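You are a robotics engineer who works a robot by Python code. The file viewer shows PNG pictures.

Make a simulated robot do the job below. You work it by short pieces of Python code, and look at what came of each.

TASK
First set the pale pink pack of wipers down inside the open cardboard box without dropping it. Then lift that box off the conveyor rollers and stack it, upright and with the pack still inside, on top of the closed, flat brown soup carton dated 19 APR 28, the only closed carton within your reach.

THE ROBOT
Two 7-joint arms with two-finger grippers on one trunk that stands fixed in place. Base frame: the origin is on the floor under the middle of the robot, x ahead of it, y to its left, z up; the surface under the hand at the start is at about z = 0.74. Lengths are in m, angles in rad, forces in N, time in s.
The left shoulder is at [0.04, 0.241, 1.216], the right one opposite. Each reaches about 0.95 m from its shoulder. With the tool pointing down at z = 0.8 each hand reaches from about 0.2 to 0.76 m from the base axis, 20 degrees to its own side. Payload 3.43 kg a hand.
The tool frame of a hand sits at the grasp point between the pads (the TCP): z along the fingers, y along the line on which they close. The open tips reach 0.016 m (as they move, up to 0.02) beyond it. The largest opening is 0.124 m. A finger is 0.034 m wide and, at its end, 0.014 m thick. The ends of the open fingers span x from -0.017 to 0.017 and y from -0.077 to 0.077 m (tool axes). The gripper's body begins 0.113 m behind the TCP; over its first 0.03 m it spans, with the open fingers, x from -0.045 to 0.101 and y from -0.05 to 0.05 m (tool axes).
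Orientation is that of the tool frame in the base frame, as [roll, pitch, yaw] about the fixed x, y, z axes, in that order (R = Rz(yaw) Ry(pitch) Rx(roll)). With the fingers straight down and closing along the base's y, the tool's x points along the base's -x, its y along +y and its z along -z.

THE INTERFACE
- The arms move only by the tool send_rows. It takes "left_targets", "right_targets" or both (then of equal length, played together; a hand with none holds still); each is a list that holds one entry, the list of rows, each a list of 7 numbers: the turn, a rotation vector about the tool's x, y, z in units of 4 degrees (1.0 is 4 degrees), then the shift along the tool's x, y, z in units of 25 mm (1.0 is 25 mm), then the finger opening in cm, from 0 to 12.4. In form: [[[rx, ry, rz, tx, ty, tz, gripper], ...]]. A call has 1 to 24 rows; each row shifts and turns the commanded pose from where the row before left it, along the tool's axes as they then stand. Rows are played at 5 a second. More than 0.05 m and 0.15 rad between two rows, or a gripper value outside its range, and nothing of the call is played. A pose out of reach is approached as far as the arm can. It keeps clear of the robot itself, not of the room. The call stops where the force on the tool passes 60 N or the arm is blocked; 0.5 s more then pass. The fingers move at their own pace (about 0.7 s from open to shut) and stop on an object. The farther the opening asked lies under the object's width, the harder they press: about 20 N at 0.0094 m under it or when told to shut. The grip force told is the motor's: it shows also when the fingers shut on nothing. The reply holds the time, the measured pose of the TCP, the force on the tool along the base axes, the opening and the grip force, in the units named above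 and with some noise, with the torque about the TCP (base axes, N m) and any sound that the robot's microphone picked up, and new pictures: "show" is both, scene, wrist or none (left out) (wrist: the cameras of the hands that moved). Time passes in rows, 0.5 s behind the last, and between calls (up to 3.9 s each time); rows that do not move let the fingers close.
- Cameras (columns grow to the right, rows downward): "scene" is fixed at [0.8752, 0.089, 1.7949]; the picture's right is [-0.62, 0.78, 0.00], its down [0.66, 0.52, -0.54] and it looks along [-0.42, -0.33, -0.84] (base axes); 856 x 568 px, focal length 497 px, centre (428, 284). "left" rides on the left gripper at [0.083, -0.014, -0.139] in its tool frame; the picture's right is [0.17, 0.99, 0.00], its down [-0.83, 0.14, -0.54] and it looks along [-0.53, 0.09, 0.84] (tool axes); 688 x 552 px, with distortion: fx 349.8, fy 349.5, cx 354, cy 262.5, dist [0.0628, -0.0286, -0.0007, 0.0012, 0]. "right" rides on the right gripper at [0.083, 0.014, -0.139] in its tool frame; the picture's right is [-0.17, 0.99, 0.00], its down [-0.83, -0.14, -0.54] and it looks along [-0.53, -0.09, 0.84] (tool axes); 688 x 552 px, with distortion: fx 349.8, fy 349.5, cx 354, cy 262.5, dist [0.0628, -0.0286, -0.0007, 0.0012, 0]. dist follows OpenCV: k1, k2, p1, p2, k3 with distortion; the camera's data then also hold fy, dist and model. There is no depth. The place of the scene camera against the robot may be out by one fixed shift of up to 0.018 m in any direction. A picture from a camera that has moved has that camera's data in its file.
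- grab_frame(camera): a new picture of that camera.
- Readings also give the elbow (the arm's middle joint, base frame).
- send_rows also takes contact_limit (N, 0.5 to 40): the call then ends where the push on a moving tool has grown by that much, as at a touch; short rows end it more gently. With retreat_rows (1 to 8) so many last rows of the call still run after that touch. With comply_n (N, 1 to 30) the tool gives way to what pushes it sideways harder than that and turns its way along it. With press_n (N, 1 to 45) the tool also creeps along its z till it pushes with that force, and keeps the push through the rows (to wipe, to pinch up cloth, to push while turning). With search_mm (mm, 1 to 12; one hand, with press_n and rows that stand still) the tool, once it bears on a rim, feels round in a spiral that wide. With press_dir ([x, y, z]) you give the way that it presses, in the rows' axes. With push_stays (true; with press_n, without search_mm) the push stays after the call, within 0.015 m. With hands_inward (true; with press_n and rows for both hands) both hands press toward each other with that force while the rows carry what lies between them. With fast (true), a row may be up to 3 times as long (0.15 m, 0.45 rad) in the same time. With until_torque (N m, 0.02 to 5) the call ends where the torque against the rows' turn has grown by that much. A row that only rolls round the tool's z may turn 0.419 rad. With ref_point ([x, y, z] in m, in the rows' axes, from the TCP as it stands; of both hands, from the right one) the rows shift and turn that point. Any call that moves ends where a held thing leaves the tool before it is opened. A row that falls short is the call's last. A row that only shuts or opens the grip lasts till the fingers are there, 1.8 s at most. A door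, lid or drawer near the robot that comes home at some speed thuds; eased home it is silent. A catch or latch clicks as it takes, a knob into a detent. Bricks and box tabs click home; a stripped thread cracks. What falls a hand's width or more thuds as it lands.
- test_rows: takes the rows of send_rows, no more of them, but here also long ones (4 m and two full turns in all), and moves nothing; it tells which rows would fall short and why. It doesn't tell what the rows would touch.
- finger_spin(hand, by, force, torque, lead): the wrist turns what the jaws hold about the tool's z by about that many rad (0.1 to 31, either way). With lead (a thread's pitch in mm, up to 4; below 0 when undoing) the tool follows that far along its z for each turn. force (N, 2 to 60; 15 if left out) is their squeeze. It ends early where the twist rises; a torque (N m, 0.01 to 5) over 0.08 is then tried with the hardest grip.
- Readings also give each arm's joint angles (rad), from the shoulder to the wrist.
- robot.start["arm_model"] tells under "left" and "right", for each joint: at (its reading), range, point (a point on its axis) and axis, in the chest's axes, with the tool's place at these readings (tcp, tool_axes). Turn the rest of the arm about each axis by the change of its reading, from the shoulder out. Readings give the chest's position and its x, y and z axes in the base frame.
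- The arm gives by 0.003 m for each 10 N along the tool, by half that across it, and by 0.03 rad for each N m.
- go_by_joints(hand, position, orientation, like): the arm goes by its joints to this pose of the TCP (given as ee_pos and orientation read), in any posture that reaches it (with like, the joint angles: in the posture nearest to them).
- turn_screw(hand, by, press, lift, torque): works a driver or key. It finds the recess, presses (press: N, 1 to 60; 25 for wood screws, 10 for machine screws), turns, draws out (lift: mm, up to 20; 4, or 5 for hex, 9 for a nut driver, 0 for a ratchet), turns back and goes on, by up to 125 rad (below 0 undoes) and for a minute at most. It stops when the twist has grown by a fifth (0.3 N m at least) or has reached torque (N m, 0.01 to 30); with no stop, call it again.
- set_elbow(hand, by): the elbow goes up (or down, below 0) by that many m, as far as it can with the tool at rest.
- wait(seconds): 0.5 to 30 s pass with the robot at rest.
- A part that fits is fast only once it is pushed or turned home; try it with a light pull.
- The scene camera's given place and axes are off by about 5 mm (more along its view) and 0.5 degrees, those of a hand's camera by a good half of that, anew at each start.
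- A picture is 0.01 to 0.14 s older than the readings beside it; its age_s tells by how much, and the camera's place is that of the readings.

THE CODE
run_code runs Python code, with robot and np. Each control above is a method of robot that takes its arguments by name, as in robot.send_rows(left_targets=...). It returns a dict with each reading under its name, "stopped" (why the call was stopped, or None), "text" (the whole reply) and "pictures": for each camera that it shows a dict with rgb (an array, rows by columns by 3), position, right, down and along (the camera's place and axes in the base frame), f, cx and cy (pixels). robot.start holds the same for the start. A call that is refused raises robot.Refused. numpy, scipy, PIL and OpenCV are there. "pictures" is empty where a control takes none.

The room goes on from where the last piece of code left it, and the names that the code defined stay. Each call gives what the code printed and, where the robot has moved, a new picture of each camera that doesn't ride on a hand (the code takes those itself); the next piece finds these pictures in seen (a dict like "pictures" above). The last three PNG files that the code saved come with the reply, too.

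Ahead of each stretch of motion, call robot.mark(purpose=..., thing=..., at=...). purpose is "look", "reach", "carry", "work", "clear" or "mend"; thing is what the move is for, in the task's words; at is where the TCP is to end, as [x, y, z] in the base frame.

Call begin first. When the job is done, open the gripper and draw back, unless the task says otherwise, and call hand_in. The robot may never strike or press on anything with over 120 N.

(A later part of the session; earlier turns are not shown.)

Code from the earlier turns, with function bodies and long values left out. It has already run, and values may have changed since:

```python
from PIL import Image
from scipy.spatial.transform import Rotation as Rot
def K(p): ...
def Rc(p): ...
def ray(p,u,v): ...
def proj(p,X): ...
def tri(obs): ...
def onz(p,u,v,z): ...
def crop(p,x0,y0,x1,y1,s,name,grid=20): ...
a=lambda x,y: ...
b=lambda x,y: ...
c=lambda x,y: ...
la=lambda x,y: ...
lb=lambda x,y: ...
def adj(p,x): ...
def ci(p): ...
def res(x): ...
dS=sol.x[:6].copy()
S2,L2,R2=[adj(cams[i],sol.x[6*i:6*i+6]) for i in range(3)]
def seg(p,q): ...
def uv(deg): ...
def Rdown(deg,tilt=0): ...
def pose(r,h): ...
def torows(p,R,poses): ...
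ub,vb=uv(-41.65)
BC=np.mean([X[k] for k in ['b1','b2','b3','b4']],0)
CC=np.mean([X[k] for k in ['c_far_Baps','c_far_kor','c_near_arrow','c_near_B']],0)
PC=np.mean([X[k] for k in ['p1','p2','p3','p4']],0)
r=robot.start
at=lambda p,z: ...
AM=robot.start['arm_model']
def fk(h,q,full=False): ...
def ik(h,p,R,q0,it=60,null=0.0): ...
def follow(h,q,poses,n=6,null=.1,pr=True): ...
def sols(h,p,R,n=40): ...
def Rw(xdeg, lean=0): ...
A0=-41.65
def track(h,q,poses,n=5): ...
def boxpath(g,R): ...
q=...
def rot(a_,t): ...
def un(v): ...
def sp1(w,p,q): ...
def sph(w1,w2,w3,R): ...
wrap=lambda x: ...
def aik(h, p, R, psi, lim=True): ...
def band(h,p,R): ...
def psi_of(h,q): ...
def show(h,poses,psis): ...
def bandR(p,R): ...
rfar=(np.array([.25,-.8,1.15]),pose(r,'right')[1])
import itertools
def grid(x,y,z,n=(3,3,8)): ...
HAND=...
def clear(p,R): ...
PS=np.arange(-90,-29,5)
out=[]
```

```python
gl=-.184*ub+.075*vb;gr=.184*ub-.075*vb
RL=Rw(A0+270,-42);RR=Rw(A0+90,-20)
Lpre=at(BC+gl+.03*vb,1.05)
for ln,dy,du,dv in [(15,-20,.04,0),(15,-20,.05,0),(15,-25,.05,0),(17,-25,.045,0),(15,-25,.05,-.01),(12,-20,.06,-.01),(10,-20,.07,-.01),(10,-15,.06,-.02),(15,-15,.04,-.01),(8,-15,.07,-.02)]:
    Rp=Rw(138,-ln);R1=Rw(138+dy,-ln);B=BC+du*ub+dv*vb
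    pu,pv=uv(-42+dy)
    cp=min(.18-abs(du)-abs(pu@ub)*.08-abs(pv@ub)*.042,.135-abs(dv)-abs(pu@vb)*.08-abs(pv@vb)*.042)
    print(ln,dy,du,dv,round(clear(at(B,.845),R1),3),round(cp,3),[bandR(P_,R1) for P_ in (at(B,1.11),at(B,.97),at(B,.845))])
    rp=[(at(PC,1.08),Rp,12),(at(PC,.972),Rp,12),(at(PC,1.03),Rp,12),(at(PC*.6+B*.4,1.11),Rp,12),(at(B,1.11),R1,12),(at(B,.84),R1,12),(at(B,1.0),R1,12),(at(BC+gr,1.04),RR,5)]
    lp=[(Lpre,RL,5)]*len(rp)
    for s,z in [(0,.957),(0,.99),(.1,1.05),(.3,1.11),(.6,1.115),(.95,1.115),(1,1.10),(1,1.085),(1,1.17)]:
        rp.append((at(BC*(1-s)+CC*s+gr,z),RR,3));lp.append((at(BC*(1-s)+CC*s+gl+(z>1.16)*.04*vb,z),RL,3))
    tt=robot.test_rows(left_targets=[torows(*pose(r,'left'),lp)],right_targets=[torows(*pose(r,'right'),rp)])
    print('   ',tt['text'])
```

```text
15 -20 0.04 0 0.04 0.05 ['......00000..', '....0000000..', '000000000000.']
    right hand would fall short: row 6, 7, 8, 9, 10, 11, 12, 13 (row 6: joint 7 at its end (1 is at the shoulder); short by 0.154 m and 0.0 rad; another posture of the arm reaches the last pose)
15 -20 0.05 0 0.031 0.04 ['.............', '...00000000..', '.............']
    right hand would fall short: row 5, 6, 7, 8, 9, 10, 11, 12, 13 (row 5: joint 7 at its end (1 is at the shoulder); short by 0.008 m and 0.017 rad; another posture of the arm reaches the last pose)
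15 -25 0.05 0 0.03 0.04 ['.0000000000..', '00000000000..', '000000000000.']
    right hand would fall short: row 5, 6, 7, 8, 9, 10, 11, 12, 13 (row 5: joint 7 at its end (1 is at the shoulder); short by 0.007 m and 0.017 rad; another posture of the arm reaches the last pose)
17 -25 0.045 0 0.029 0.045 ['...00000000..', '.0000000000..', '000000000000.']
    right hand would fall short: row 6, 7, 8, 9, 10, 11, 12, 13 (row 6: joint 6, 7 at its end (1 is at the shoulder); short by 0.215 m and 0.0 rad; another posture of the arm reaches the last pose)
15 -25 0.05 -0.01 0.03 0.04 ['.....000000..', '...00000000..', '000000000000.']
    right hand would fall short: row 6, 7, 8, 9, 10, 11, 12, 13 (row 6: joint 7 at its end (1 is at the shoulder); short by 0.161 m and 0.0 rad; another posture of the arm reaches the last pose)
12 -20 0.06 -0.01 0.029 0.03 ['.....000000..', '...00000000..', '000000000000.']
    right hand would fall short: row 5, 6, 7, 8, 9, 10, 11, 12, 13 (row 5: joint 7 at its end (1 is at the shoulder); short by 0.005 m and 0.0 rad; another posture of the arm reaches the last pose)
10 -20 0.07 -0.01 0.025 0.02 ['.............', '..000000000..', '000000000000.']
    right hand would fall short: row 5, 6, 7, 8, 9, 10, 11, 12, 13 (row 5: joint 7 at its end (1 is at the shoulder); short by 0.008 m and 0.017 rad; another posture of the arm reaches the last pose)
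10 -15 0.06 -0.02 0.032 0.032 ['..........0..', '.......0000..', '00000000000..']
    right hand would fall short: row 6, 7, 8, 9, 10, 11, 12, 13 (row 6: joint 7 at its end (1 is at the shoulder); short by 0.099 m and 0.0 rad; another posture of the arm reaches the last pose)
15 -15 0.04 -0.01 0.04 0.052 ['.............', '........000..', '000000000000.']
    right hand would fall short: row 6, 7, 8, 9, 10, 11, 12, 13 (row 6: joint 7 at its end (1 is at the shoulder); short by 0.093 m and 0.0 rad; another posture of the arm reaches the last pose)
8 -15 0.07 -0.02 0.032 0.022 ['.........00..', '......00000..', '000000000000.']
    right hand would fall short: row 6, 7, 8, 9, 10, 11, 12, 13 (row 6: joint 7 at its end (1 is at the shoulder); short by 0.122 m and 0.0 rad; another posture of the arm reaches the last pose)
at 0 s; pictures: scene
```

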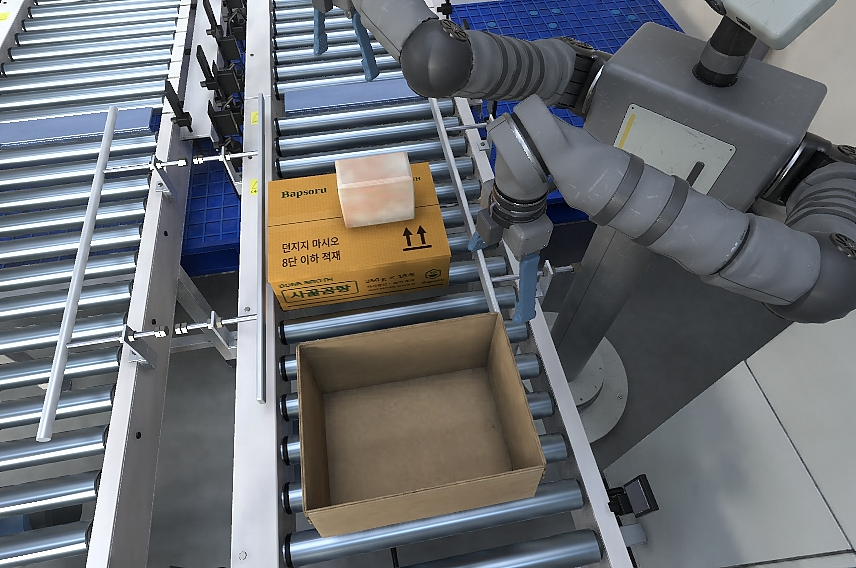

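```python
HAND=np.r_[grid((-.02,.02),(-.069,.069),(-.113,.02)),grid((-.045,.101),(-.052,.052),(-.18,-.113),(10,3,8)),grid((-.05,.05),(-.05,.05),(-.28,-.18))]
def bandR(p,R):
    s=''
    for d in PS:
        qs=[q for q in aik('right',p,R,np.radians(d)) if q[5]>0 and q[6]>-.5 and q[1]<1.57];s+='0' if qs else '.'
    return s
PS=np.arange(-130,-29,5);out=[]
for ln in (0,5,10,15,20,25):
  for dy in (10,0,-10):
    for du in (0,.02,.04,.06,.08):
      for dv in (-.02,-.035,-.05):
        R1=Rw(138+dy,-ln);B=BC+du*ub+dv*vb
        cl=clear(at(B,.845),R1);pu,pv=uv(-42+dy)
        cp=min(.18-abs(du)-abs(pu@ub)*.08-abs(pv@ub)*.042,.135-abs(dv)-abs(pu@vb)*.08-abs(pv@vb)*.042)
        if min(cl,cp)<.014: continue
        bs=[bandR(P_,R1) for P_ in (at(B,1.11),at(B,.97),at(B,.845))]
        D=np.linalg.norm(at(B,.845)-.245*R1[:,2]-[.04,-.2413,1.2152])
        out.append((min(s.count('0') for s in bs),round(cl,3),round(cp,3),round(D,3),ln,dy,du,dv,bs))
for o in sorted(out,key=lambda o:(-o[0],-min(o[1],o[2])))[:25]: print(*o)
show('right',[(at(BC+.06*ub-.035*vb,z),Rw(138,-10)) for z in (1.11,.97,.845)],[-45,-60,-90,-120])
show('right',boxpath(gr,RR),[-60,-80])
```

```text
14 0.028 0.034 0.693 10 10 0.06 -0.035 ['..00000000000000000..', '0000000000000000000..', '00000000000000.......']
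14 0.028 0.045 0.697 15 10 0.04 -0.035 ['.....00000000000000..', '0000000000000000000..', '000000000000000......']
13 0.028 0.014 0.69 5 10 0.08 -0.035 ['0000000000000000000..', '0000000...00000000...', '0000000000000........']
11 0.031 0.058 0.691 20 0 0.02 -0.035 ['........00000000000..', '..000000000000000....', '000000000000.........']
11 0.016 0.043 0.696 20 0 0.04 -0.05 ['........00000000000..', '.00000000000000000...', '000000000000.........']
10 0.043 0.06 0.694 15 10 0.02 -0.02 ['......0000000000000..', '0000.........000000..', '000000000000000......']
10 0.043 0.06 0.698 20 10 0 -0.02 ['.........0000000000..', '..000.......0000000..', '0000000000000000.....']
10 0.028 0.045 0.701 20 10 0.02 -0.035 ['.........0000000000..', '.000000000000000000..', '0000000000000000.....']
9 0.031 0.058 0.69 15 0 0.04 -0.035 ['......0000000000000..', '0000000...000000.....', '000000000............']
9 0.016 0.04 0.694 15 0 0.06 -0.05 ['.....000000000000000.', '00000000000000000....', '000000000............']
8 0.031 0.058 0.693 25 0 0 -0.035 ['...........00000000..', '.....00000000000000..', '00000000000000.......']
8 0.016 0.043 0.697 25 0 0.02 -0.05 ['...........00000000..', '....000000000000000..', '00000000000000.......']
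7 0.043 0.054 0.69 10 10 0.04 -0.02 ['...0000000000000000..', '000...........0000...', '00000000000000.......']
7 0.016 0.04 0.678 10 0 0.06 -0.05 ['....00000000000000...', '0000.........000.....', '000000000000.........']
7 0.016 0.043 0.68 15 0 0.04 -0.05 ['......0000000000000..', '.000.........0000....', '0000000000000........']
6 0.031 0.04 0.688 10 0 0.06 -0.035 ['..000000000000000....', '0000000....000.......', '000000...............']
6 0.016 0.02 0.693 10 0 0.08 -0.05 ['.00000000000000000...', '000000000000000......', '000000...............']
6 0.016 0.043 0.681 20 0 0.02 -0.05 ['.........0000000000..', '...0.........00000...', '000000000000000......']
6 0.016 0.043 0.683 25 0 0 -0.05 ['...........00000000..', '.............000000..', '00000000000000000....']
5 0.028 0.045 0.683 15 10 0.02 -0.035 ['..........000000000..', '.0.............0000..', '00000000000000000....']
4 0.043 0.034 0.686 5 10 0.06 -0.02 ['0000000000000000000..', '00.............00....', '0000000000000........']
4 0.028 0.045 0.679 10 10 0.04 -0.035 ['....00.....00000000..', '0...............000..', '00000.......0000.....']
4 0.028 0.045 0.687 20 10 0 -0.035 ['.........0000000000..', '...............0000..', '000000000000000000...']
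3 0.028 0.034 0.676 5 10 0.06 -0.035 ['..00........0000000..', '0...............00...', '0000..........0......']
3 0.022 0.044 0.681 20 -10 0.02 -0.035 ['........00000000.....', '..00.........0.......', '000000...............']
psi -45
   [ 0.68 -0.18  1.11] [ 1.96 -0.22  2.39  0.55 -1.55 -2.12  1.31] [ 1.96 -0.22  2.39  0.55  0.14  2.12  3.  ]
   [ 0.68 -0.18  0.97] [ 1.81 -0.28  2.4   0.72 -1.69 -1.75  1.03] [ 1.81 -0.28  2.4   0.72  0.37  1.75  3.09]
   [ 0.68 -0.18  0.84] [ 1.58 -0.24  2.37  0.57 -1.73 -1.58  0.99] [ 1.58 -0.24  2.37  0.57  0.48  1.58 -3.09]
psi -60
   [ 0.68 -0.18  1.11] [ 1.91 -0.27  2.12  0.55 -1.25 -2.21  1.33] [ 1.91 -0.27  2.12  0.55  0.32  2.21  2.9 ]
   [ 0.68 -0.18  0.97] [ 1.74 -0.34  2.13  0.72 -1.39 -1.87  1.03] [ 1.74 -0.34  2.13  0.72  0.56  1.87  2.99]
   [ 0.68 -0.18  0.84] [ 1.52 -0.28  2.11  0.57 -1.43 -1.67  0.99] [ 1.52 -0.28  2.11  0.57  0.7   1.67  3.12]
psi -90
   [ 0.68 -0.18  1.11] [ 1.77 -0.3   1.58  0.55 -0.58 -2.47  1.47] [ 1.77 -0.3   1.58  0.55  0.64  2.47  2.69]
   [ 0.68 -0.18  0.97] [ 1.56 -0.39  1.57  0.72 -0.76 -2.14  1.15] [ 1.56 -0.39  1.57  0.72  0.9   2.14  2.81]
   [ 0.68 -0.18  0.84] [ 1.38 -0.31  1.56  0.57 -0.84 -1.88  1.07] [ 1.38 -0.31  1.56  0.57  1.11  1.88  3.01]
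psi -120
   [ 0.68 -0.18  1.11] [ 1.64 -0.27  1.03  0.55  0.26 -2.84  1.83] [ 1.64 -0.27  1.03  0.55  0.85  2.84  2.42]
   [ 0.68 -0.18  0.97] [ 1.39 -0.34  1.01  0.72 -0.04 -2.46  1.42] [ 1.39 -0.34  1.01  0.72  1.19  2.46  2.66]
   [ 0.68 -0.18  0.84] [ 1.24 -0.28  1.02  0.57 -0.22 -2.08  1.23] [ 1.24 -0.28  1.02  0.57  1.5   2.08  2.96]
psi -60
   [ 0.73 -0.32  1.03] [ 1.86 -0.18  2.08  0.94 -1.22 -1.65  2.09] [ 1.86 -0.18  2.08  0.94  0.93  1.65 -2.04]
   [ 0.75 -0.29  0.96] [ 1.72 -0.16  2.1   0.83 -1.23 -1.52  2.08] [ 1.72 -0.16  2.1   0.83  1.02  1.52 -1.95]
   [ 0.75 -0.29  1.12] [ 1.93 -0.12  2.05  0.7  -1.22 -1.81  2.36] [ 1.93 -0.12  2.05  0.7   0.79  1.81 -1.91]
   [ 0.6  -0.51  1.12] [ 2.03  0.04  1.89  1.17 -1.17 -1.95  1.82] [ 2.03  0.04  1.89  1.17  0.7   1.95 -2.6 ]
   [ 0.45 -0.72  1.12] [ 2.04  0.56  1.72  0.86 -1.08 -2.18  1.7 ] [ 2.04  0.56  1.72  0.86  0.53  2.18 -2.97]
   [ 0.45 -0.72  1.08] [ 1.99  0.55  1.76  0.91 -1.12 -2.1   1.61] [ 1.99  0.55  1.76  0.91  0.59  2.1  -2.96]
   [ 0.45 -0.72  1.16] [ 2.09  0.57  1.67  0.78 -1.02 -2.29  1.83] [ 2.09  0.57  1.67  0.78  0.45  2.29 -2.98]
psi -80
   [ 0.73 -0.32  1.03] [ 1.71 -0.23  1.73  0.94 -0.81 -1.87  2.19] [ 1.71 -0.23  1.73  0.94  1.14  1.87 -2.14]
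   [ 0.75 -0.29  0.96] [ 1.6  -0.21  1.75  0.83 -0.84 -1.71  2.17] [ 1.6  -0.21  1.75  0.83  1.26  1.71 -2.02]
   [ 0.75 -0.29  1.12] [ 1.82 -0.16  1.71  0.7  -0.81 -1.99  2.45] [ 1.82 -0.16  1.71  0.7   1.02  1.99 -2.01]
   [ 0.6  -0.51  1.12] [ 1.85  0.01  1.6   1.17 -0.7  -2.26  1.98] [ 1.85  0.01  1.6   1.17  0.81  2.26 -2.79]
   [ 0.45 -0.72  1.12] [ 1.87  0.55  1.48  0.86 -0.6  -2.45  1.86] [1.87 0.55 1.48 0.86 0.66 2.45 3.12]
   [ 0.45 -0.72  1.08] [ 1.82  0.54  1.53  0.91 -0.65 -2.36  1.76] [1.82 0.54 1.53 0.91 0.73 2.36 3.14]
   [ 0.45 -0.72  1.16] [ 1.94  0.58  1.43  0.78 -0.52 -2.55  2.  ] [1.94 0.58 1.43 0.78 0.57 2.55 3.1 ]
at 0 s; pictures: none, as the robot has not moved
```

```python
RR=Rw(A0+270,20)
def fulltest(ln,dy,du,dv,zb=.835):
    Rp=Rw(138,-ln);R1=Rw(138+dy,-ln);B=BC+du*ub+dv*vb
    pu,pv=uv(-42+dy)
    cp=min(.18-abs(du)-abs(pu@ub)*.08-abs(pv@ub)*.042,.135-abs(dv)-abs(pu@vb)*.08-abs(pv@vb)*.042)
    D=np.linalg.norm(at(B,.845)-.245*R1[:,2]-[.04,-.2413,1.2152])
    rp=[(at(PC,1.08),Rp,12),(at(PC,.972),Rp,12),(at(PC,1.03),Rp,12),(at(PC*.5+B*.5+.04*ub,1.11),Rp,12),(at(B,1.11),R1,12),(at(B,zb),R1,12),(at(B,1.02),R1,12),(at(BC+gr,1.04),RR,5)]
    lp=[(Lpre,RL,5)]*len(rp)
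    for s,z in [(0,.957),(0,.99),(.1,1.05),(.3,1.11),(.6,1.115),(.95,1.115),(1,1.10),(1,1.085),(1,1.17)]:
        rp.append((at(BC*(1-s)+CC*s+gr,z),RR,3));lp.append((at(BC*(1-s)+CC*s+gl+(z>1.16)*.04*vb,z),RL,3))
    tt=robot.test_rows(left_targets=[torows(*pose(r,'left'),lp)],right_targets=[torows(*pose(r,'right'),rp)])
    print(ln,dy,du,dv,'clear',round(clear(at(B,.845),R1),3),round(cp,3),'D',round(D,3),tt['text'][:170])
for cnd in [(10,10,.06,-.035),(10,10,.05,-.035),(10,10,.04,-.035),(15,10,.03,-.035),(15,10,.02,-.035),(15,10,.02,-.025),(15,15,.02,-.03),(20,0,.02,-.035),(20,5,.01,-.035),(20,10,0,-.035),(15,5,.035,-.035),(15,0,.04,-.035),(10,20,.04,-.03),(25,0,0,-.035),(20,20,0,-.035)]: fulltest(*cnd)
```

```text
10 10 0.06 -0.035 clear 0.028 0.034 D 0.693 every row is in reach
10 10 0.05 -0.035 clear 0.028 0.044 D 0.686 every row is in reach
10 10 0.04 -0.035 clear 0.028 0.045 D 0.679 every row is in reach
15 10 0.03 -0.035 clear 0.028 0.045 D 0.69 every row is in reach
15 10 0.02 -0.035 clear 0.028 0.045 D 0.683 every row is in reach
15 10 0.02 -0.025 clear 0.038 0.055 D 0.69 every row is in reach
15 15 0.02 -0.03 clear 0.032 0.044 D 0.69 every row is in reach
20 0 0.02 -0.035 clear 0.031 0.058 D 0.691 every row is in reach
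20 5 0.01 -0.035 clear 0.029 0.052 D 0.689 every row is in reach
20 10 0 -0.035 clear 0.028 0.045 D 0.687 every row is in reach
15 5 0.035 -0.035 clear 0.029 0.052 D 0.69 every row is in reach
15 0 0.04 -0.035 clear 0.031 0.058 D 0.69 every row is in reach
10 20 0.04 -0.03 clear 0.029 0.039 D 0.687 every row is in reach
25 0 0 -0.035 clear 0.031 0.058 D 0.693 every row is in reach
20 20 0 -0.035 clear 0.026 0.034 D 0.694 every row is in reach
at 0 s; pictures: scene
```

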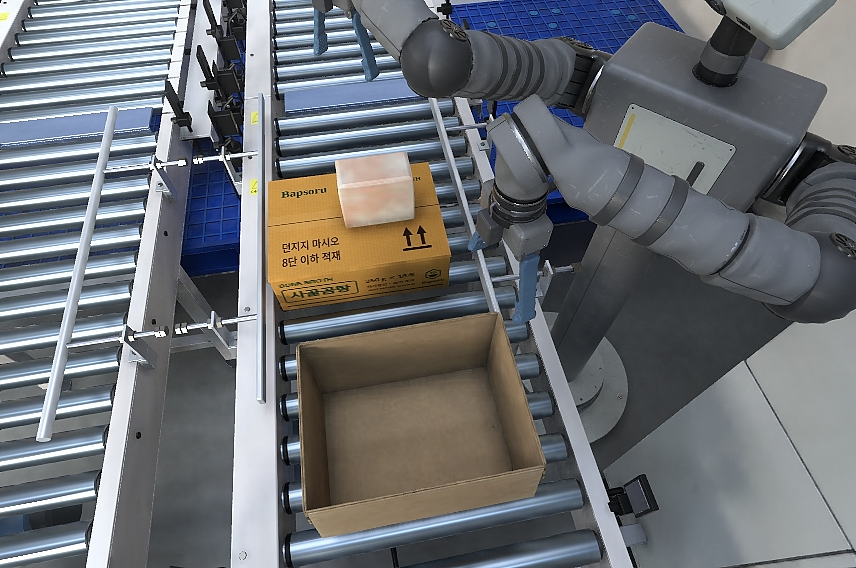

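```python
from scipy.interpolate import BSpline
def ease(t): return t*t*(3-2*t)
def path(ctrl,R0_,R1_,g0,g1,n,rw=(0,1),gw=(0,1),ez=ease):
    C=np.array(ctrl,float);k=min(2,len(C)-1)
    kn=np.r_[[0]*k,np.linspace(0,1,len(C)-k+1),[1]*k];Q=BSpline(kn,C,k)(np.linspace(0,1,400))
    sl=np.r_[0,np.cumsum(np.linalg.norm(np.diff(Q,axis=0),axis=1))]+np.arange(400)*1e-12;sl/=sl[-1]
    w=Rot.from_matrix(R0_.T@R1_).as_rotvec();out=[]
    for t in np.linspace(0,1,n+1)[1:]:
        s=ez(t);p=np.array([np.interp(s,sl,Q[:,i]) for i in range(3)])
        sr=ease(np.clip((t-rw[0])/(rw[1]-rw[0]),0,1));sg=np.clip((t-gw[0])/(gw[1]-gw[0]),0,1)
        out.append((p,R0_@Rot.from_rotvec(w*sr).as_matrix(),g0+(g1-g0)*sg))
    return out
CMD={h:pose(r,h) for h in('left','right')}
def args(left=None,right=None):
    return {h+'_targets':[torows(*CMD[h],ps)] for h,ps in(('left',left),('right',right)) if ps}
def go(left=None,right=None,**kw):
    global last
    A=args(left,right);t=robot.test_rows(**A)['text']
    if 'every row is in reach' not in t: raise RuntimeError(t)
    last=robot.send_rows(**A,**kw);print(last['text'])
    for h,ps in(('left',left),('right',right)):
        if ps:
            m=pose(last,h);print(h,'err',m[0]-ps[-1][0],np.degrees(Rot.from_matrix(m[1]@ps[-1][1].T).as_rotvec()),'psi',round(psi_of(h,last[h+'_joint angles'])))
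            CMD[h]=m if last['stopped'] else ps[-1][:2]
    return last
def snap(*cs):
    out=[]
    for c_ in cs:
        p=robot.grab_frame(camera=c_)['pictures'][c_];Image.fromarray(p['rgb']).resize((p['rgb'].shape[1]*2,p['rgb'].shape[0]*2),Image.LANCZOS).save(c_+'.png');out.append(p)
    return out
Rp=Rw(138,-12);G=at(PC,.972)-.003*ub
rp=path([CMD['right'][0],G-.16*Rp[:,2],G-.10*Rp[:,2]],CMD['right'][1],Rp,12.4,12.4,18)
lp=path([CMD['left'][0],at(Lpre,1.13),Lpre],CMD['left'][1],RL,12.4,5,18)
robot.mark(purpose='reach',thing='pale pink pack of wipers',at=[float(x) for x in G])
go(lp,rp)
L1,R1p=snap('left','right')
```

```text
Traceback (most recent call last):
  File "code20", line 36, in <module>
    go(lp,rp)
    ~~^^^^^^^
  File "code20", line 20, in go
    if 'every row is in reach' not in t: raise RuntimeError(t)
                                         ^^^^^^^^^^^^^^^^^^^^^
RuntimeError: left hand would fall short: row 8, 9, 10, 12 (row 8: joint 5 at its end (1 is at the shoulder); short by 0.02 m and 0.122 rad; another posture of the arm reaches the last pose)
at 0 s; pictures: scene
```

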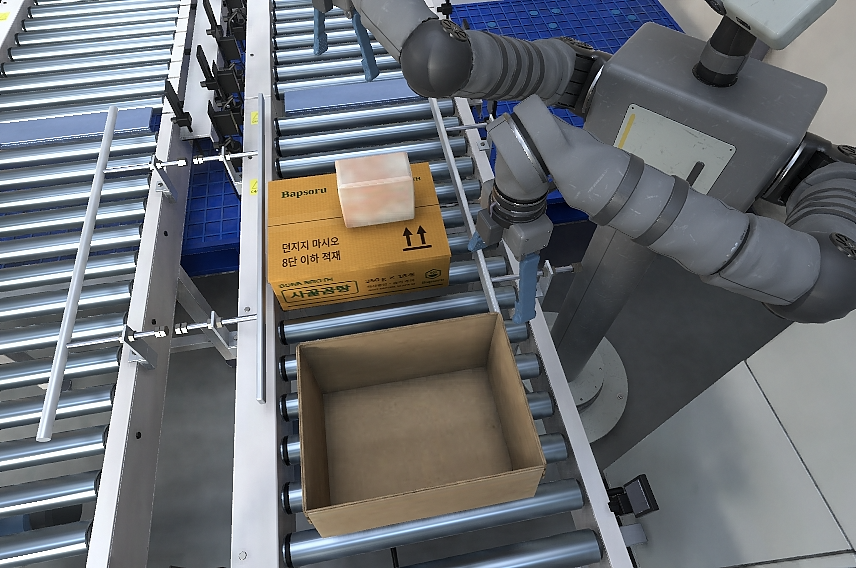

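```python
PS=np.arange(40,201,5);print(''.join('|' if d%60==0 else ' ' for d in PS))
def bandL(p,R):
    return ''.join('0' if [q for q in aik('left',p,R,np.radians(d)) if q[5]<0 and q[4]>0 and q[6]>0] else '.' for d in PS)
for o,ln in [(.075,42),(.085,38),(.09,35)]:
    R_=Rw(A0+270,-ln);g=-.184*ub+o*vb;print(o,ln)
    for s,z in [(0,1.02),(0,.957),(0,.99),(.1,1.03),(.1,1.05),(.2,1.08),(.3,1.11),(.45,1.115),(.6,1.115),(.8,1.115),(.95,1.115),(1,1.10),(1,1.085)]:
        print(bandL(at(BC*(1-s)+CC*s+g,z),R_),s,z)
for ln in (10,20,25,30,35,42): print(bandL(at(BC+gl,1.04),Rw(A0+270,-ln)),ln)
```

```text
|           |           |    
0.075 42
.............00000000............ 0 1.02
...........00000000000........... 0 0.957
............0000000000........... 0 0.99
............000000000............ 0.1 1.03
.............00000000............ 0.1 1.05
............00000000............. 0.2 1.08
............0000000.............. 0.3 1.11
..........00000000............... 0.45 1.115
........0000000000............... 0.6 1.115
.......000000000................. 0.8 1.115
......0000000000................. 0.95 1.115
......000000000.................. 1 1.1
......000000000.................. 1 1.085
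0.085 38
............000000000............ 0 1.02
..........000000000000........... 0 0.957
...........0000000000............ 0 0.99
...........0000000000............ 0.1 1.03
...........000000000............. 0.1 1.05
...........00000000.............. 0.2 1.08
...........0000000............... 0.3 1.11
.........000000000............... 0.45 1.115
........000000000................ 0.6 1.115
......000000000.................. 0.8 1.115
......00000000................... 0.95 1.115
.....000000000................... 1 1.1
.....0000000000.................. 1 1.085
0.09 35
...........0000000000............ 0 1.02
.........0000000000000........... 0 0.957
..........00000000000............ 0 0.99
..........00000000000............ 0.1 1.03
..........0000000000............. 0.1 1.05
..........000000000.............. 0.2 1.08
..........00000000............... 0.3 1.11
........000000000................ 0.45 1.115
.......000000000................. 0.6 1.115
......00000000................... 0.8 1.115
.....000000000................... 0.95 1.115
.....00000000.................... 1 1.1
.....000000000................... 1 1.085
..0000000000000000............... 10
.....00000000000000.............. 20
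.......0000000000000............. 25
.........00000000000............. 30
...........000000000............. 35
..............000000............. 42
at 0 s; pictures: none, as the robot has not moved
```

```python
Lpre=at(BC+gl+.015*vb,1.045)
lp=path([CMD['left'][0],Lpre],CMD['left'][1],Rw(A0+270,-30),12.4,5,18,rw=(.1,1))
robot.mark(purpose='reach',thing='pale pink pack of wipers',at=[float(x) for x in G])
go(lp,rp)
L1,R1p=snap('left','right')
```

```text
time: 3.2
left_ee_pos: [0.5115, -0.0585, 1.1434]
left_orientation: [-3.096, -0.097, 2.899]
left_contact_force: [0.5, 0.0, 0.8]
left_torque: [0.05, 0.01, 0.01]
left_finger_gap: 0.0873
left_grasp_force: 0.0
left_joint angles: [1.857, 0.082, -1.497, 1.258, 2.698, -2.199, 1.761]
left_elbow: [0.3918, 0.2418, 1.3213]
right_ee_pos: [0.2835, -0.5786, 1.1762]
right_orientation: [3.13, -0.06, 2.927]
right_contact_force: [0.3, -0.7, -1.1]
right_torque: [0.0, 0.01, 0.04]
right_finger_gap: 0.1242
right_grasp_force: 0.1
right_joint angles: [1.861, 0.016, 1.222, 1.834, 0.298, 2.281, 0.565]
right_elbow: [0.3881, -0.274, 1.3305]
left joints allow a turn about the tool's z of: [5.236, -1.571]
right joints allow a turn about the tool's z of: [2.967, -5.061]
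the left upper arm leant on something, up to 66 N
chest position: [-0.0001, -0.0005, 1.2152]
chest axes: [[1.0, 0.0009, 0.0], [-0.0009, 1.0, 0.0003], [0.0, -0.0003, 1.0]]
hardest press of base, trunk or arm so far: 66 N
stops so far: 1
stopped in row 9 (left hand): the arm was blocked (upper arm on something outside); the commanded pose is now the measured one
left err [-0.0732 -0.1315  0.0984] [  5.0796 -25.262  -60.452 ] psi 85
right err [-0.0443 -0.0597  0.1064] [-3.3578 -8.0082 29.5593] psi -90
at 3 s; hardest press of base, trunk or arm so far: 66 N; pictures: scene, left.png, right.png
```

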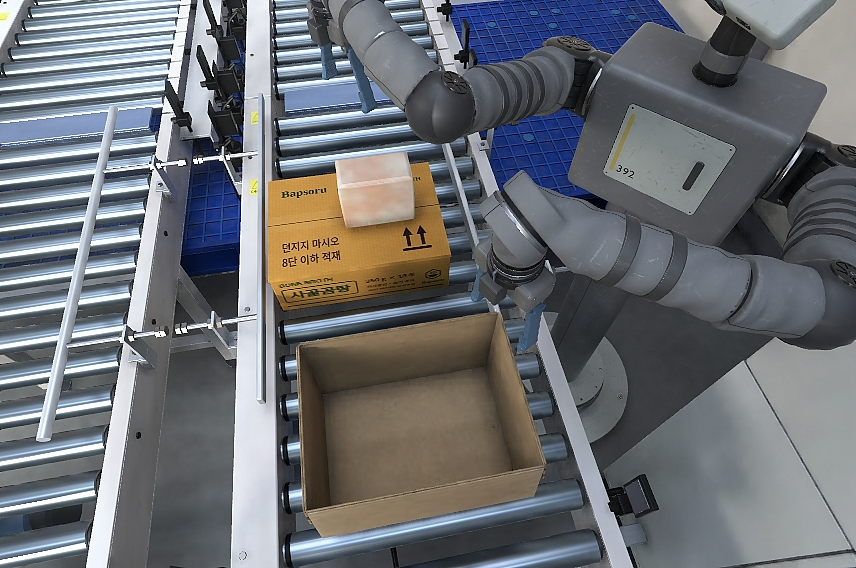

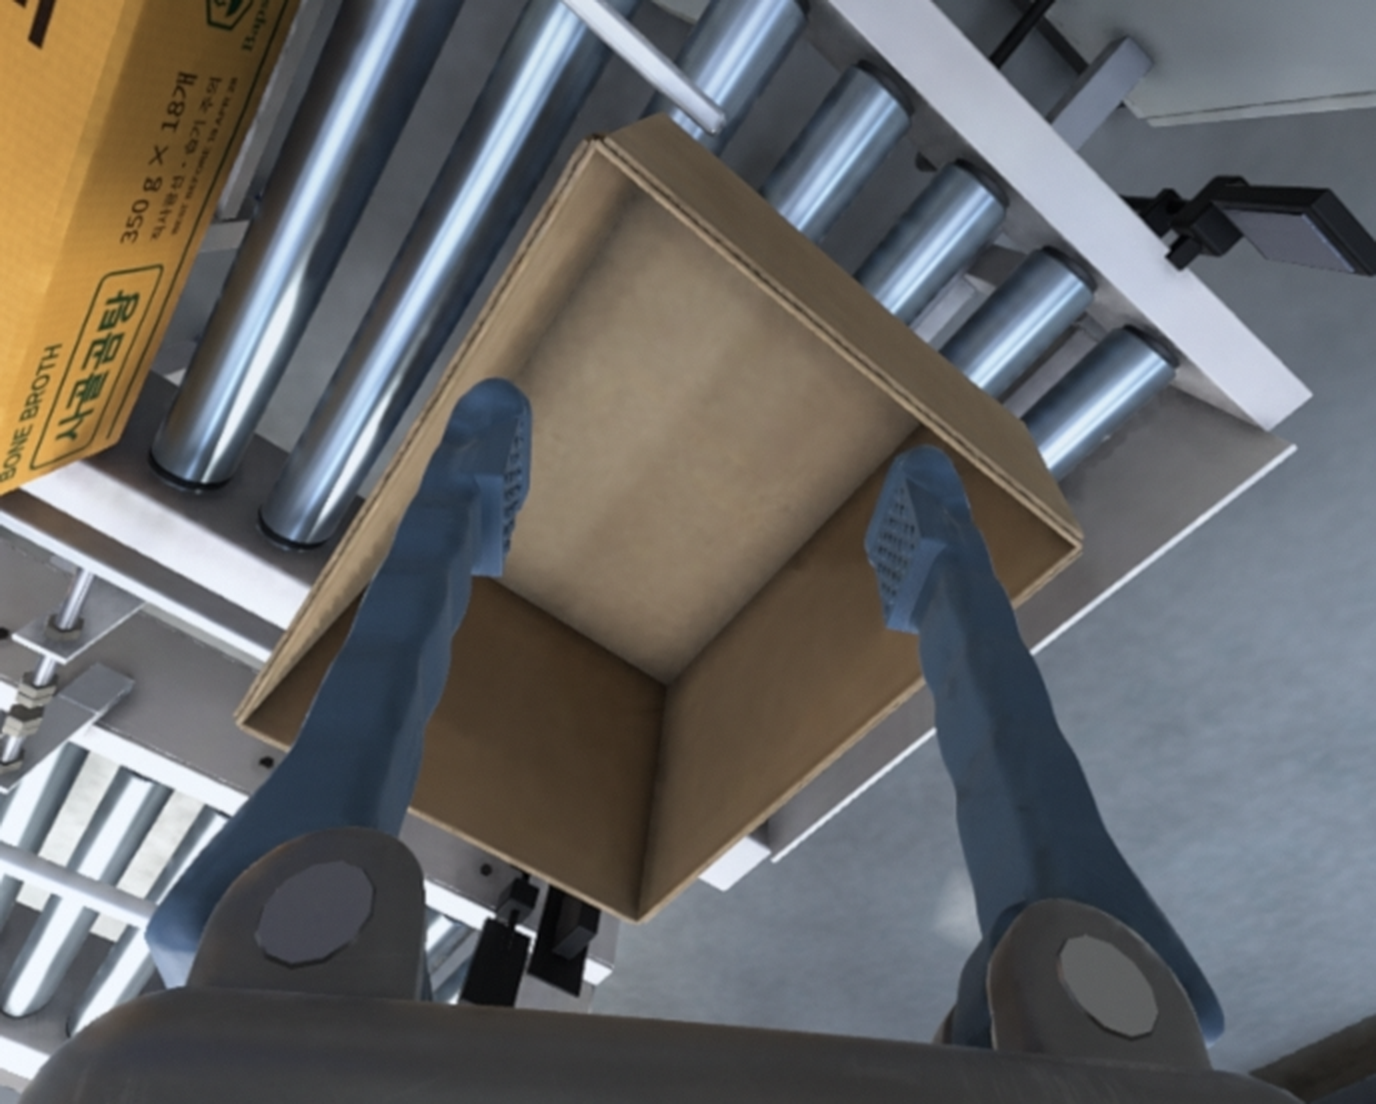

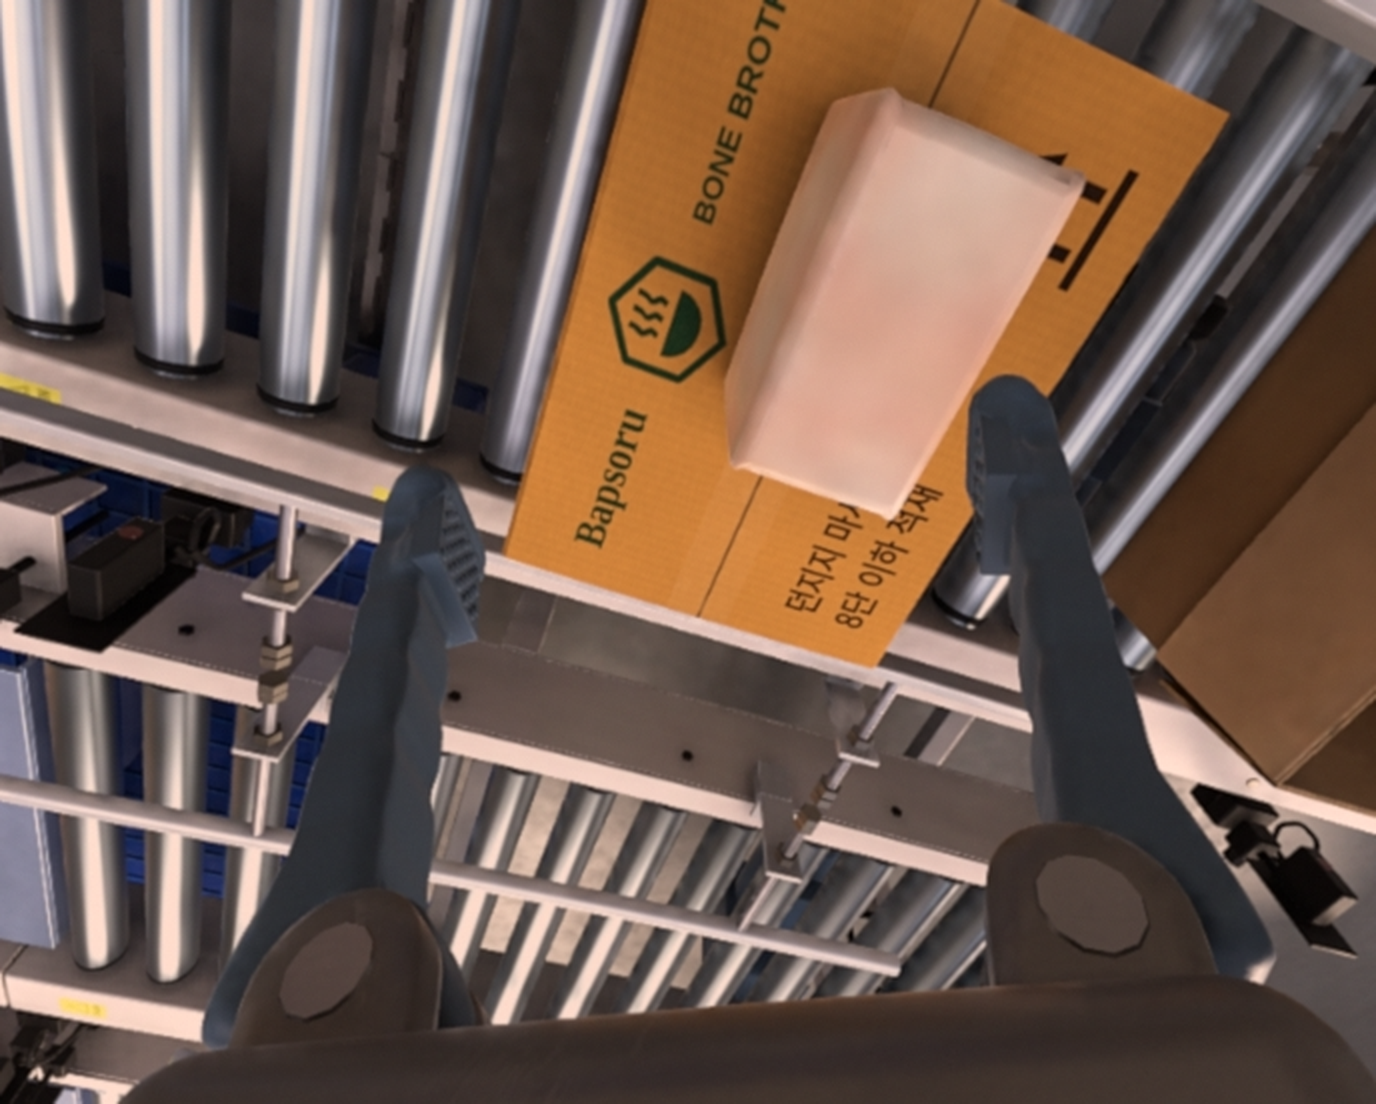

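```python
S1=adj(seen['scene'],dS)
crop(S1,540,100,856,568,3,'a.png')
for u_,v_ in [(603,469),(700,393),(745,358),(790,322)]: print(onz(S2,u_,v_,0))
for u_,v_ in [(1150/2,122/2),(1376/2,102/2)]: print('L',onz(L1,u_,v_,0))
for y in (.33,):
  for x in (0,.2,.4,.5,.6):
    print(x,[tuple(np.round(proj(S1,[x,y,z])[0])) for z in (0,.5,1.0,1.2,1.35)])
```

```text
[0.1889 0.3128 0.    ]
[-0.2829  0.4725  0.    ]
[-0.5295  0.5568 -0.    ]
[-0.8023  0.6469 -0.    ]
L [0.4368 0.5927 0.    ]
L [0.4387 0.9176 0.    ]
0 [(np.float64(632.0), np.float64(429.0)), (np.float64(694.0), np.float64(375.0)), (np.float64(811.0), np.float64(273.0)), (np.float64(893.0), np.float64(202.0)), (np.float64(982.0), np.float64(125.0))]
0.2 [(np.float64(606.0), np.float64(475.0)), (np.float64(664.0), np.float64(432.0)), (np.float64(778.0), np.float64(348.0)), (np.float64(862.0), np.float64(286.0)), (np.float64(958.0), np.float64(216.0))]
0.4 [(np.float64(578.0), np.float64(526.0)), (np.float64(630.0), np.float64(498.0)), (np.float64(738.0), np.float64(440.0)), (np.float64(823.0), np.float64(394.0)), (np.float64(925.0), np.float64(340.0))]
0.5 [(np.float64(562.0), np.float64(553.0)), (np.float64(611.0), np.float64(534.0)), (np.float64(715.0), np.float64(493.0)), (np.float64(799.0), np.float64(460.0)), (np.float64(904.0), np.float64(419.0))]
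0.6 [(np.float64(546.0), np.float64(582.0)), (np.float64(591.0), np.float64(573.0)), (np.float64(688.0), np.float64(553.0)), (np.float64(771.0), np.float64(537.0)), (np.float64(879.0), np.float64(515.0))]
at 3 s; hardest press of base, trunk or arm so far: 66 N; pictures: a.png
```

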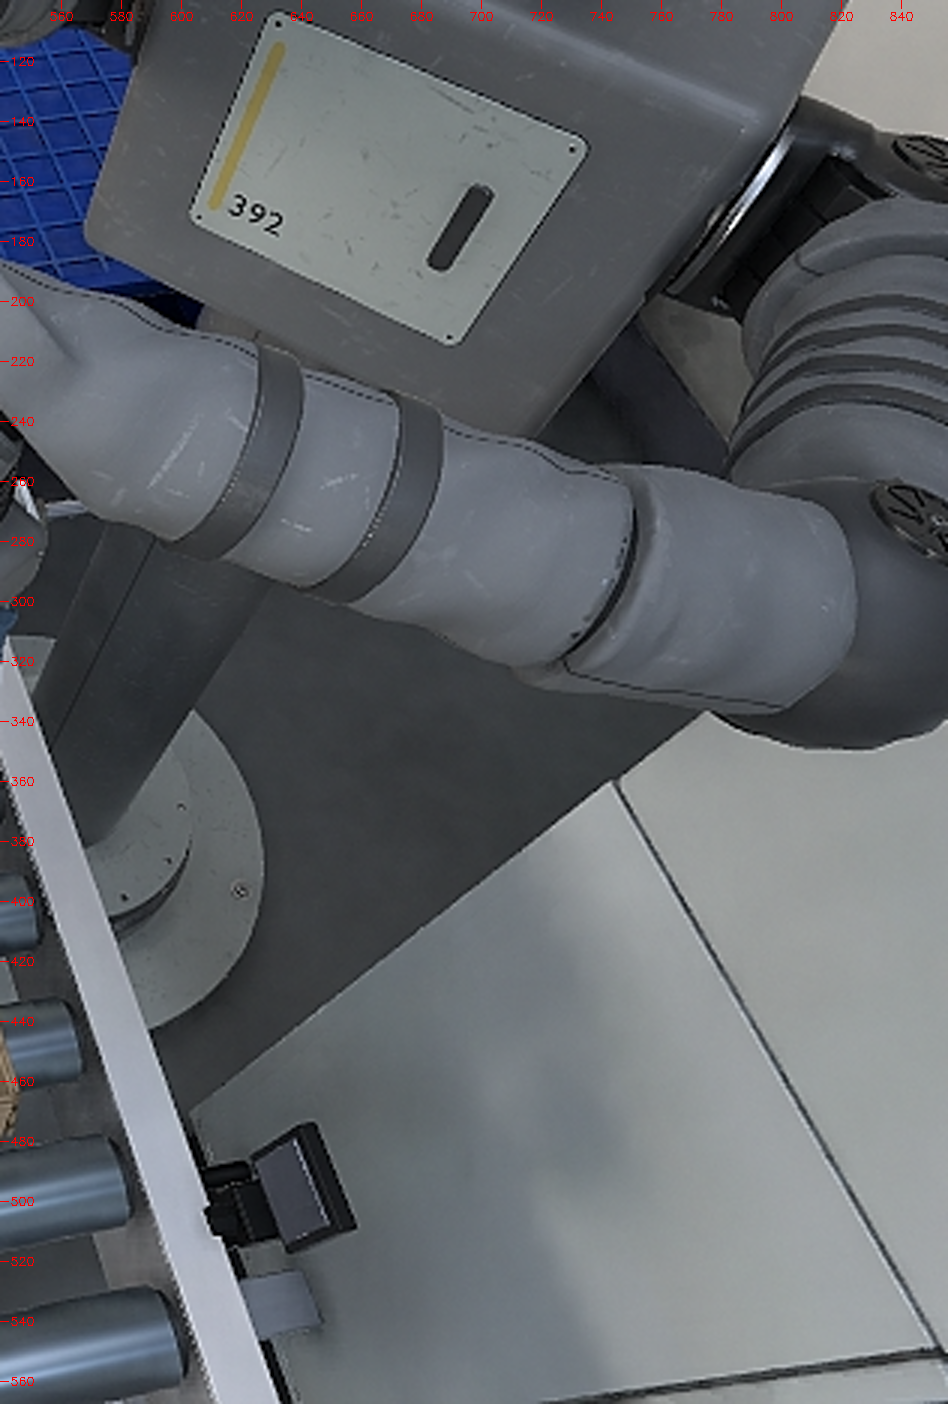

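```python
def emu(h,q,poses,n=4):
    p,R=fk(h,q);qs=[];es=[]
    for P_,Q,*_ in poses:
        w=Rot.from_matrix(R.T@Q).as_rotvec();m=max(n,int(np.linalg.norm(P_-p)/.01),int(np.linalg.norm(w)/.04))
        for s in np.linspace(0,1,m+1)[1:]:
            q,e=ik(h,p+(P_-p)*s,R@Rot.from_rotvec(w*s).as_matrix(),q,it=15)
        qs.append(q);es.append(e);p,R=P_,Q
    return np.array(qs),np.array(es)
for h in AM:
    print(h,emu(h,np.array(r[h+'_joint angles']),[pose(last,h)])[0],last[h+'_joint angles'])
EDGE=np.array([.189,.313])
def edgegap(q):
    ps,ax=fk('left',q,True)[2:];d=un(ps[2]-ps[1]);Q=ps[1]+np.linspace(0,.37,38)[:,None]*d
    return np.linalg.norm(Q[:,:2]-EDGE,axis=1).min()
print(edgegap(r['left_joint angles']),edgegap(last['left_joint angles']))
q0=np.array(last['left_joint angles'])
for q in ([2.35,-.05,-1.3,1.1,2.7,-2.4,1.76],[2.2,-.05,-1.0,1.15,2.6,-2.4,1.76],[2.1,-.06,-.8,1.2,2.4,-2.4,1.76],[2.3,-.06,-1.0,1.1,2.5,-2.5,1.76]):
    p,R,ps,_=fk('left',q,True)
    qs,es=emu('left',q0,path([CMD['left'][0],p],CMD['left'][1],R,8,8,12))
    print(q,p,R[:,2],'wrist',ps[5],'px',np.round(proj(S2,[p,ps[5]])).tolist(),'look',R@[-.53,.09,.84]);print('  ',qs[-1],es.max(),np.round([edgegap(x) for x in qs],3))
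```

```text
left [[ 1.8479  0.0821 -1.4843  1.2548  2.6985 -2.2172  1.7743]] [1.857, 0.082, -1.497, 1.258, 2.698, -2.199, 1.761]
right [[1.8634 0.0128 1.224  1.8336 0.2991 2.2789 0.5705]] [1.861, 0.016, 1.222, 1.834, 0.298, 2.281, 0.565]
0.06826301161928523 0.05895072542850138
[2.35, -0.05, -1.3, 1.1, 2.7, -2.4, 1.76] [ 0.4632 -0.1034  1.4263] [ 0.4315 -0.0632 -0.8999] wrist [ 0.3575 -0.088   1.6468] px [[526.0, 129.0], [659.0, -156.0]] look [ 0.8322 -0.1708 -0.5225]
   [ 2.3685 -0.0452 -1.3323  1.1     2.704  -2.3623  1.7283] 9.488520267834914e-05 [0.059 0.059 0.06  0.06  0.062 0.064 0.067 0.071 0.074 0.078 0.08  0.081]
[2.2, -0.05, -1.0, 1.15, 2.6, -2.4, 1.76] [ 0.4397 -0.1311  1.4425] [ 0.3457 -0.3059 -0.8871] wrist [ 0.355  -0.0563  1.6599] px [[518.0, 95.0], [706.0, -170.0]] look [ 0.7499 -0.4116 -0.5128]
   [ 2.2831 -0.0052 -1.1535  1.15    2.6255 -2.2225  1.6203] 0.000104473668340658 [0.059 0.058 0.058 0.058 0.058 0.059 0.061 0.064 0.067 0.07  0.072 0.073]
[2.1, -0.06, -0.8, 1.2, 2.4, -2.4, 1.76] [ 0.4536 -0.1331  1.4687] [ 0.3978 -0.4363 -0.8071] wrist [ 0.3561 -0.0262  1.6665] px [[514.0, 80.0], [751.0, -173.0]] look [ 0.7734 -0.4911 -0.3942]
   [ 2.2305  0.038  -1.0548  1.2     2.4516 -2.1006  1.5599] 0.00010850909115739831 [0.058 0.057 0.056 0.055 0.054 0.054 0.055 0.057 0.06  0.062 0.064 0.065]
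[2.3, -0.06, -1.0, 1.1, 2.5, -2.5, 1.76] [ 0.456  -0.1078  1.496 ] [ 0.5513 -0.2154 -0.806 ] wrist [ 0.3209 -0.0551  1.6935] px [[538.0, 66.0], [747.0, -243.0]] look [ 0.8764 -0.3122 -0.3593]
   [ 2.3893 -0.0129 -1.1725  1.1     2.5203 -2.2924  1.6081] 0.0001385892365725933 [0.059 0.058 0.057 0.057 0.057 0.059 0.061 0.063 0.067 0.071 0.074 0.075]
at 3 s; hardest press of base, trunk or arm so far: 66 N; pictures: none, as the robot has not moved
```

```python
qr=np.array(last['right_joint angles'])
R1=Rw(138+6,-12);B=BC+.052*ub-.038*vb
for lean in (30,35,40,45):
    gr=-.14*vb+.018*ub;RR=Rw(A0+180,-lean)
    plan=[(G-.1*Rp[:,2],Rp,12),(G,Rp,12),(at(PC,1.03),Rp,12),(at(PC*.5+B*.5+.04*ub,1.11),Rp,12),(at(B,1.11),R1,12),(at(B,.97),R1,12),(at(B,.845),R1,12),(at(B,1.02),R1,12),(at(BC+gr+.04*ub,1.03),RR,5)]
    for s,z in [(0,.945),(0,.99),(.1,1.05),(.3,1.11),(.6,1.12),(1,1.12),(1,1.075),(1,1.17)]: plan.append((at(BC*(1-s)+CC*s+gr,z),RR,3))
    QR,es=emu('right',qr,plan)
    print(lean,robot.test_rows(right_targets=[torows(*CMD['right'],plan)])['text'])
    if lean==40:
        QR40=QR
        for q,e in zip(QR,es): print(np.round(q,2),round(e,4),round(psi_of('right',q)),np.round(fk('right',q,True)[2][3],2))
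def body(h,q):
    p,R,ps,_=fk(h,q,True);t=np.linspace(0,1,9)[:,None]
    Q=np.r_[ps[1]+t*(ps[3]-ps[1]),ps[3]+t*(ps[5]-ps[3]),ps[5]+t*(p-.03*R[:,2]-ps[5]),[p+R@[.07,0,-.14]]];return Q
RB=np.concatenate([body('right',QR40[i]*(1-s)+QR40[i+1]*s) for i in range(len(QR40)-1) for s in (0,.33,.66)])
from scipy.spatial.distance import cdist
for q in ([2.35,-.06,-1.5,.9,2.7,-1.9,1.76],[2.3,-.06,-1.5,.7,2.7,-2.2,1.76],[2.2,-.06,-1.5,.6,2.7,-2.2,1.76],[2.45,-.06,-1.5,.8,2.7,-2.3,1.76],[2.5,-.06,-1.5,1.0,2.7,-2.3,1.76],[2.4,-.06,-1.4,.7,2.7,-2.4,1.76]):
    p,R,ps,_=fk('left',q,True)
    print(q,p,R[:,2],'gap',round(cdist(body('left',q),RB).min()-.13,3),'px',np.round(proj(S2,[p,p-.13*R[:,2],ps[5]])).tolist(),'look',R@[-.53,.09,.84])
```

```text
30 every row is in reach
35 every row is in reach
40 every row is in reach
[ 1.54 -0.1   1.28  1.89  0.28  2.55  0.99] 0.0002 -102 [ 0.41 -0.24  1.21]
[ 1.29 -0.14  1.33  2.    0.51  2.57  0.96] 0.0 -110 [ 0.39 -0.22  1.12]
[ 1.44 -0.13  1.3   1.98  0.37  2.54  0.96] 0.0 -105 [ 0.4  -0.22  1.18]
[ 1.66 -0.37  1.33  1.45  0.17  2.83  1.48] 0.0016 -99 [ 0.39 -0.14  1.25]
[ 1.67 -0.28  1.18  0.53  0.72  2.83  2.32] 0.0002 -112 [ 0.4  -0.17  1.26]
[ 1.39 -0.34  1.03  0.7   1.14  2.51  2.52] 0.0001 -119 [ 0.39 -0.15  1.17]
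[ 1.25 -0.27  1.04  0.54  1.47  2.12  2.85] 0.0 -119 [ 0.39 -0.17  1.12]
[ 1.48 -0.33  1.05  0.68  0.99  2.65  2.41] 0.0001 -118 [ 0.39 -0.15  1.2 ]
[ 1.7   0.09  2.54  0.33 -0.35  2.83  2.39] 0.0013 -34 [ 0.4  -0.29  1.24]
[ 1.72 -0.09  2.42  0.76  0.15  2.32  2.57] 0.0001 -42 [ 0.41 -0.23  1.25]
[ 1.8  -0.1   2.44  0.8   0.06  2.39  2.53] 0.0001 -40 [ 0.4  -0.22  1.28]
[ 1.97 -0.08  2.46  0.98 -0.09  2.42  2.4 ] 0.0 -37 [ 0.39 -0.23  1.34]
[ 2.16  0.03  2.44  1.16 -0.31  2.41  2.24] 0.0001 -32 [ 0.36 -0.27  1.4 ]
[ 2.26  0.23  2.33  1.26 -0.46  2.3   2.09] 0.0001 -28 [ 0.33 -0.35  1.42]
[ 2.31  0.6   2.19  1.02 -0.76  2.36  1.82] 0.0002 -23 [ 0.26 -0.47  1.39]
[ 2.24  0.63  2.23  1.05 -0.64  2.22  1.92] 0.0001 -23 [ 0.27 -0.48  1.38]
[ 2.37  0.59  2.16  0.95 -0.96  2.58  1.65] 0.0 -22 [ 0.25 -0.47  1.41]
45 right hand would fall short: row 9 (row 9: joint 3 at its end (1 is at the shoulder); short by 0.025 m and 0.157 rad; another posture of the arm reaches the last pose)
[2.35, -0.06, -1.5, 0.9, 2.7, -1.9, 1.76] [ 0.5138 -0.1521  1.4197] [ 0.3048 -0.3512 -0.8853] gap 0.027 px [[462.0, 140.0], [537.0, 37.0], [635.0, -100.0]] look [ 0.7629 -0.1642 -0.621 ]
[2.3, -0.06, -1.5, 0.7, 2.7, -2.2, 1.76] [ 0.5764 -0.0619  1.4168] [ 0.3257 -0.1786 -0.9284] gap 0.06 px [[499.0, 215.0], [571.0, 97.0], [670.0, -65.0]] look [ 0.7667  0.0104 -0.6378]
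[2.2, -0.06, -1.5, 0.6, 2.7, -2.2, 1.76] [ 0.6128 -0.0436  1.3744] [ 0.2406 -0.2151 -0.9465] gap 0.049 px [[489.0, 273.0], [556.0, 180.0], [649.0, 49.0]] look [ 0.6927  0.025  -0.7171]
[2.45, -0.06, -1.5, 0.8, 2.7, -2.3, 1.76] [ 0.5279 -0.057   1.4766] [ 0.4734 -0.0561 -0.8791] gap 0.111 px [[541.0, 143.0], [619.0, -12.0], [716.0, -207.0]] look [ 0.8668  0.0416 -0.4914]
[2.5, -0.06, -1.5, 1.0, 2.7, -2.3, 1.76] [ 0.4835 -0.0821  1.463 ] [ 0.5265  0.0173 -0.85  ] gap 0.093 px [[540.0, 119.0], [602.0, -28.0], [675.0, -198.0]] look [ 0.8993  0.0041 -0.4312]
[2.4, -0.06, -1.4, 0.7, 2.7, -2.4, 1.76] [ 0.5406 -0.0399  1.4829] [ 0.4297 -0.0999 -0.8974] gap 0.125 px [[552.0, 153.0], [640.0, -4.0], [757.0, -214.0]] look [ 0.8426  0.0079 -0.5335]
at 3 s; hardest press of base, trunk or arm so far: 66 N; pictures: scene
```

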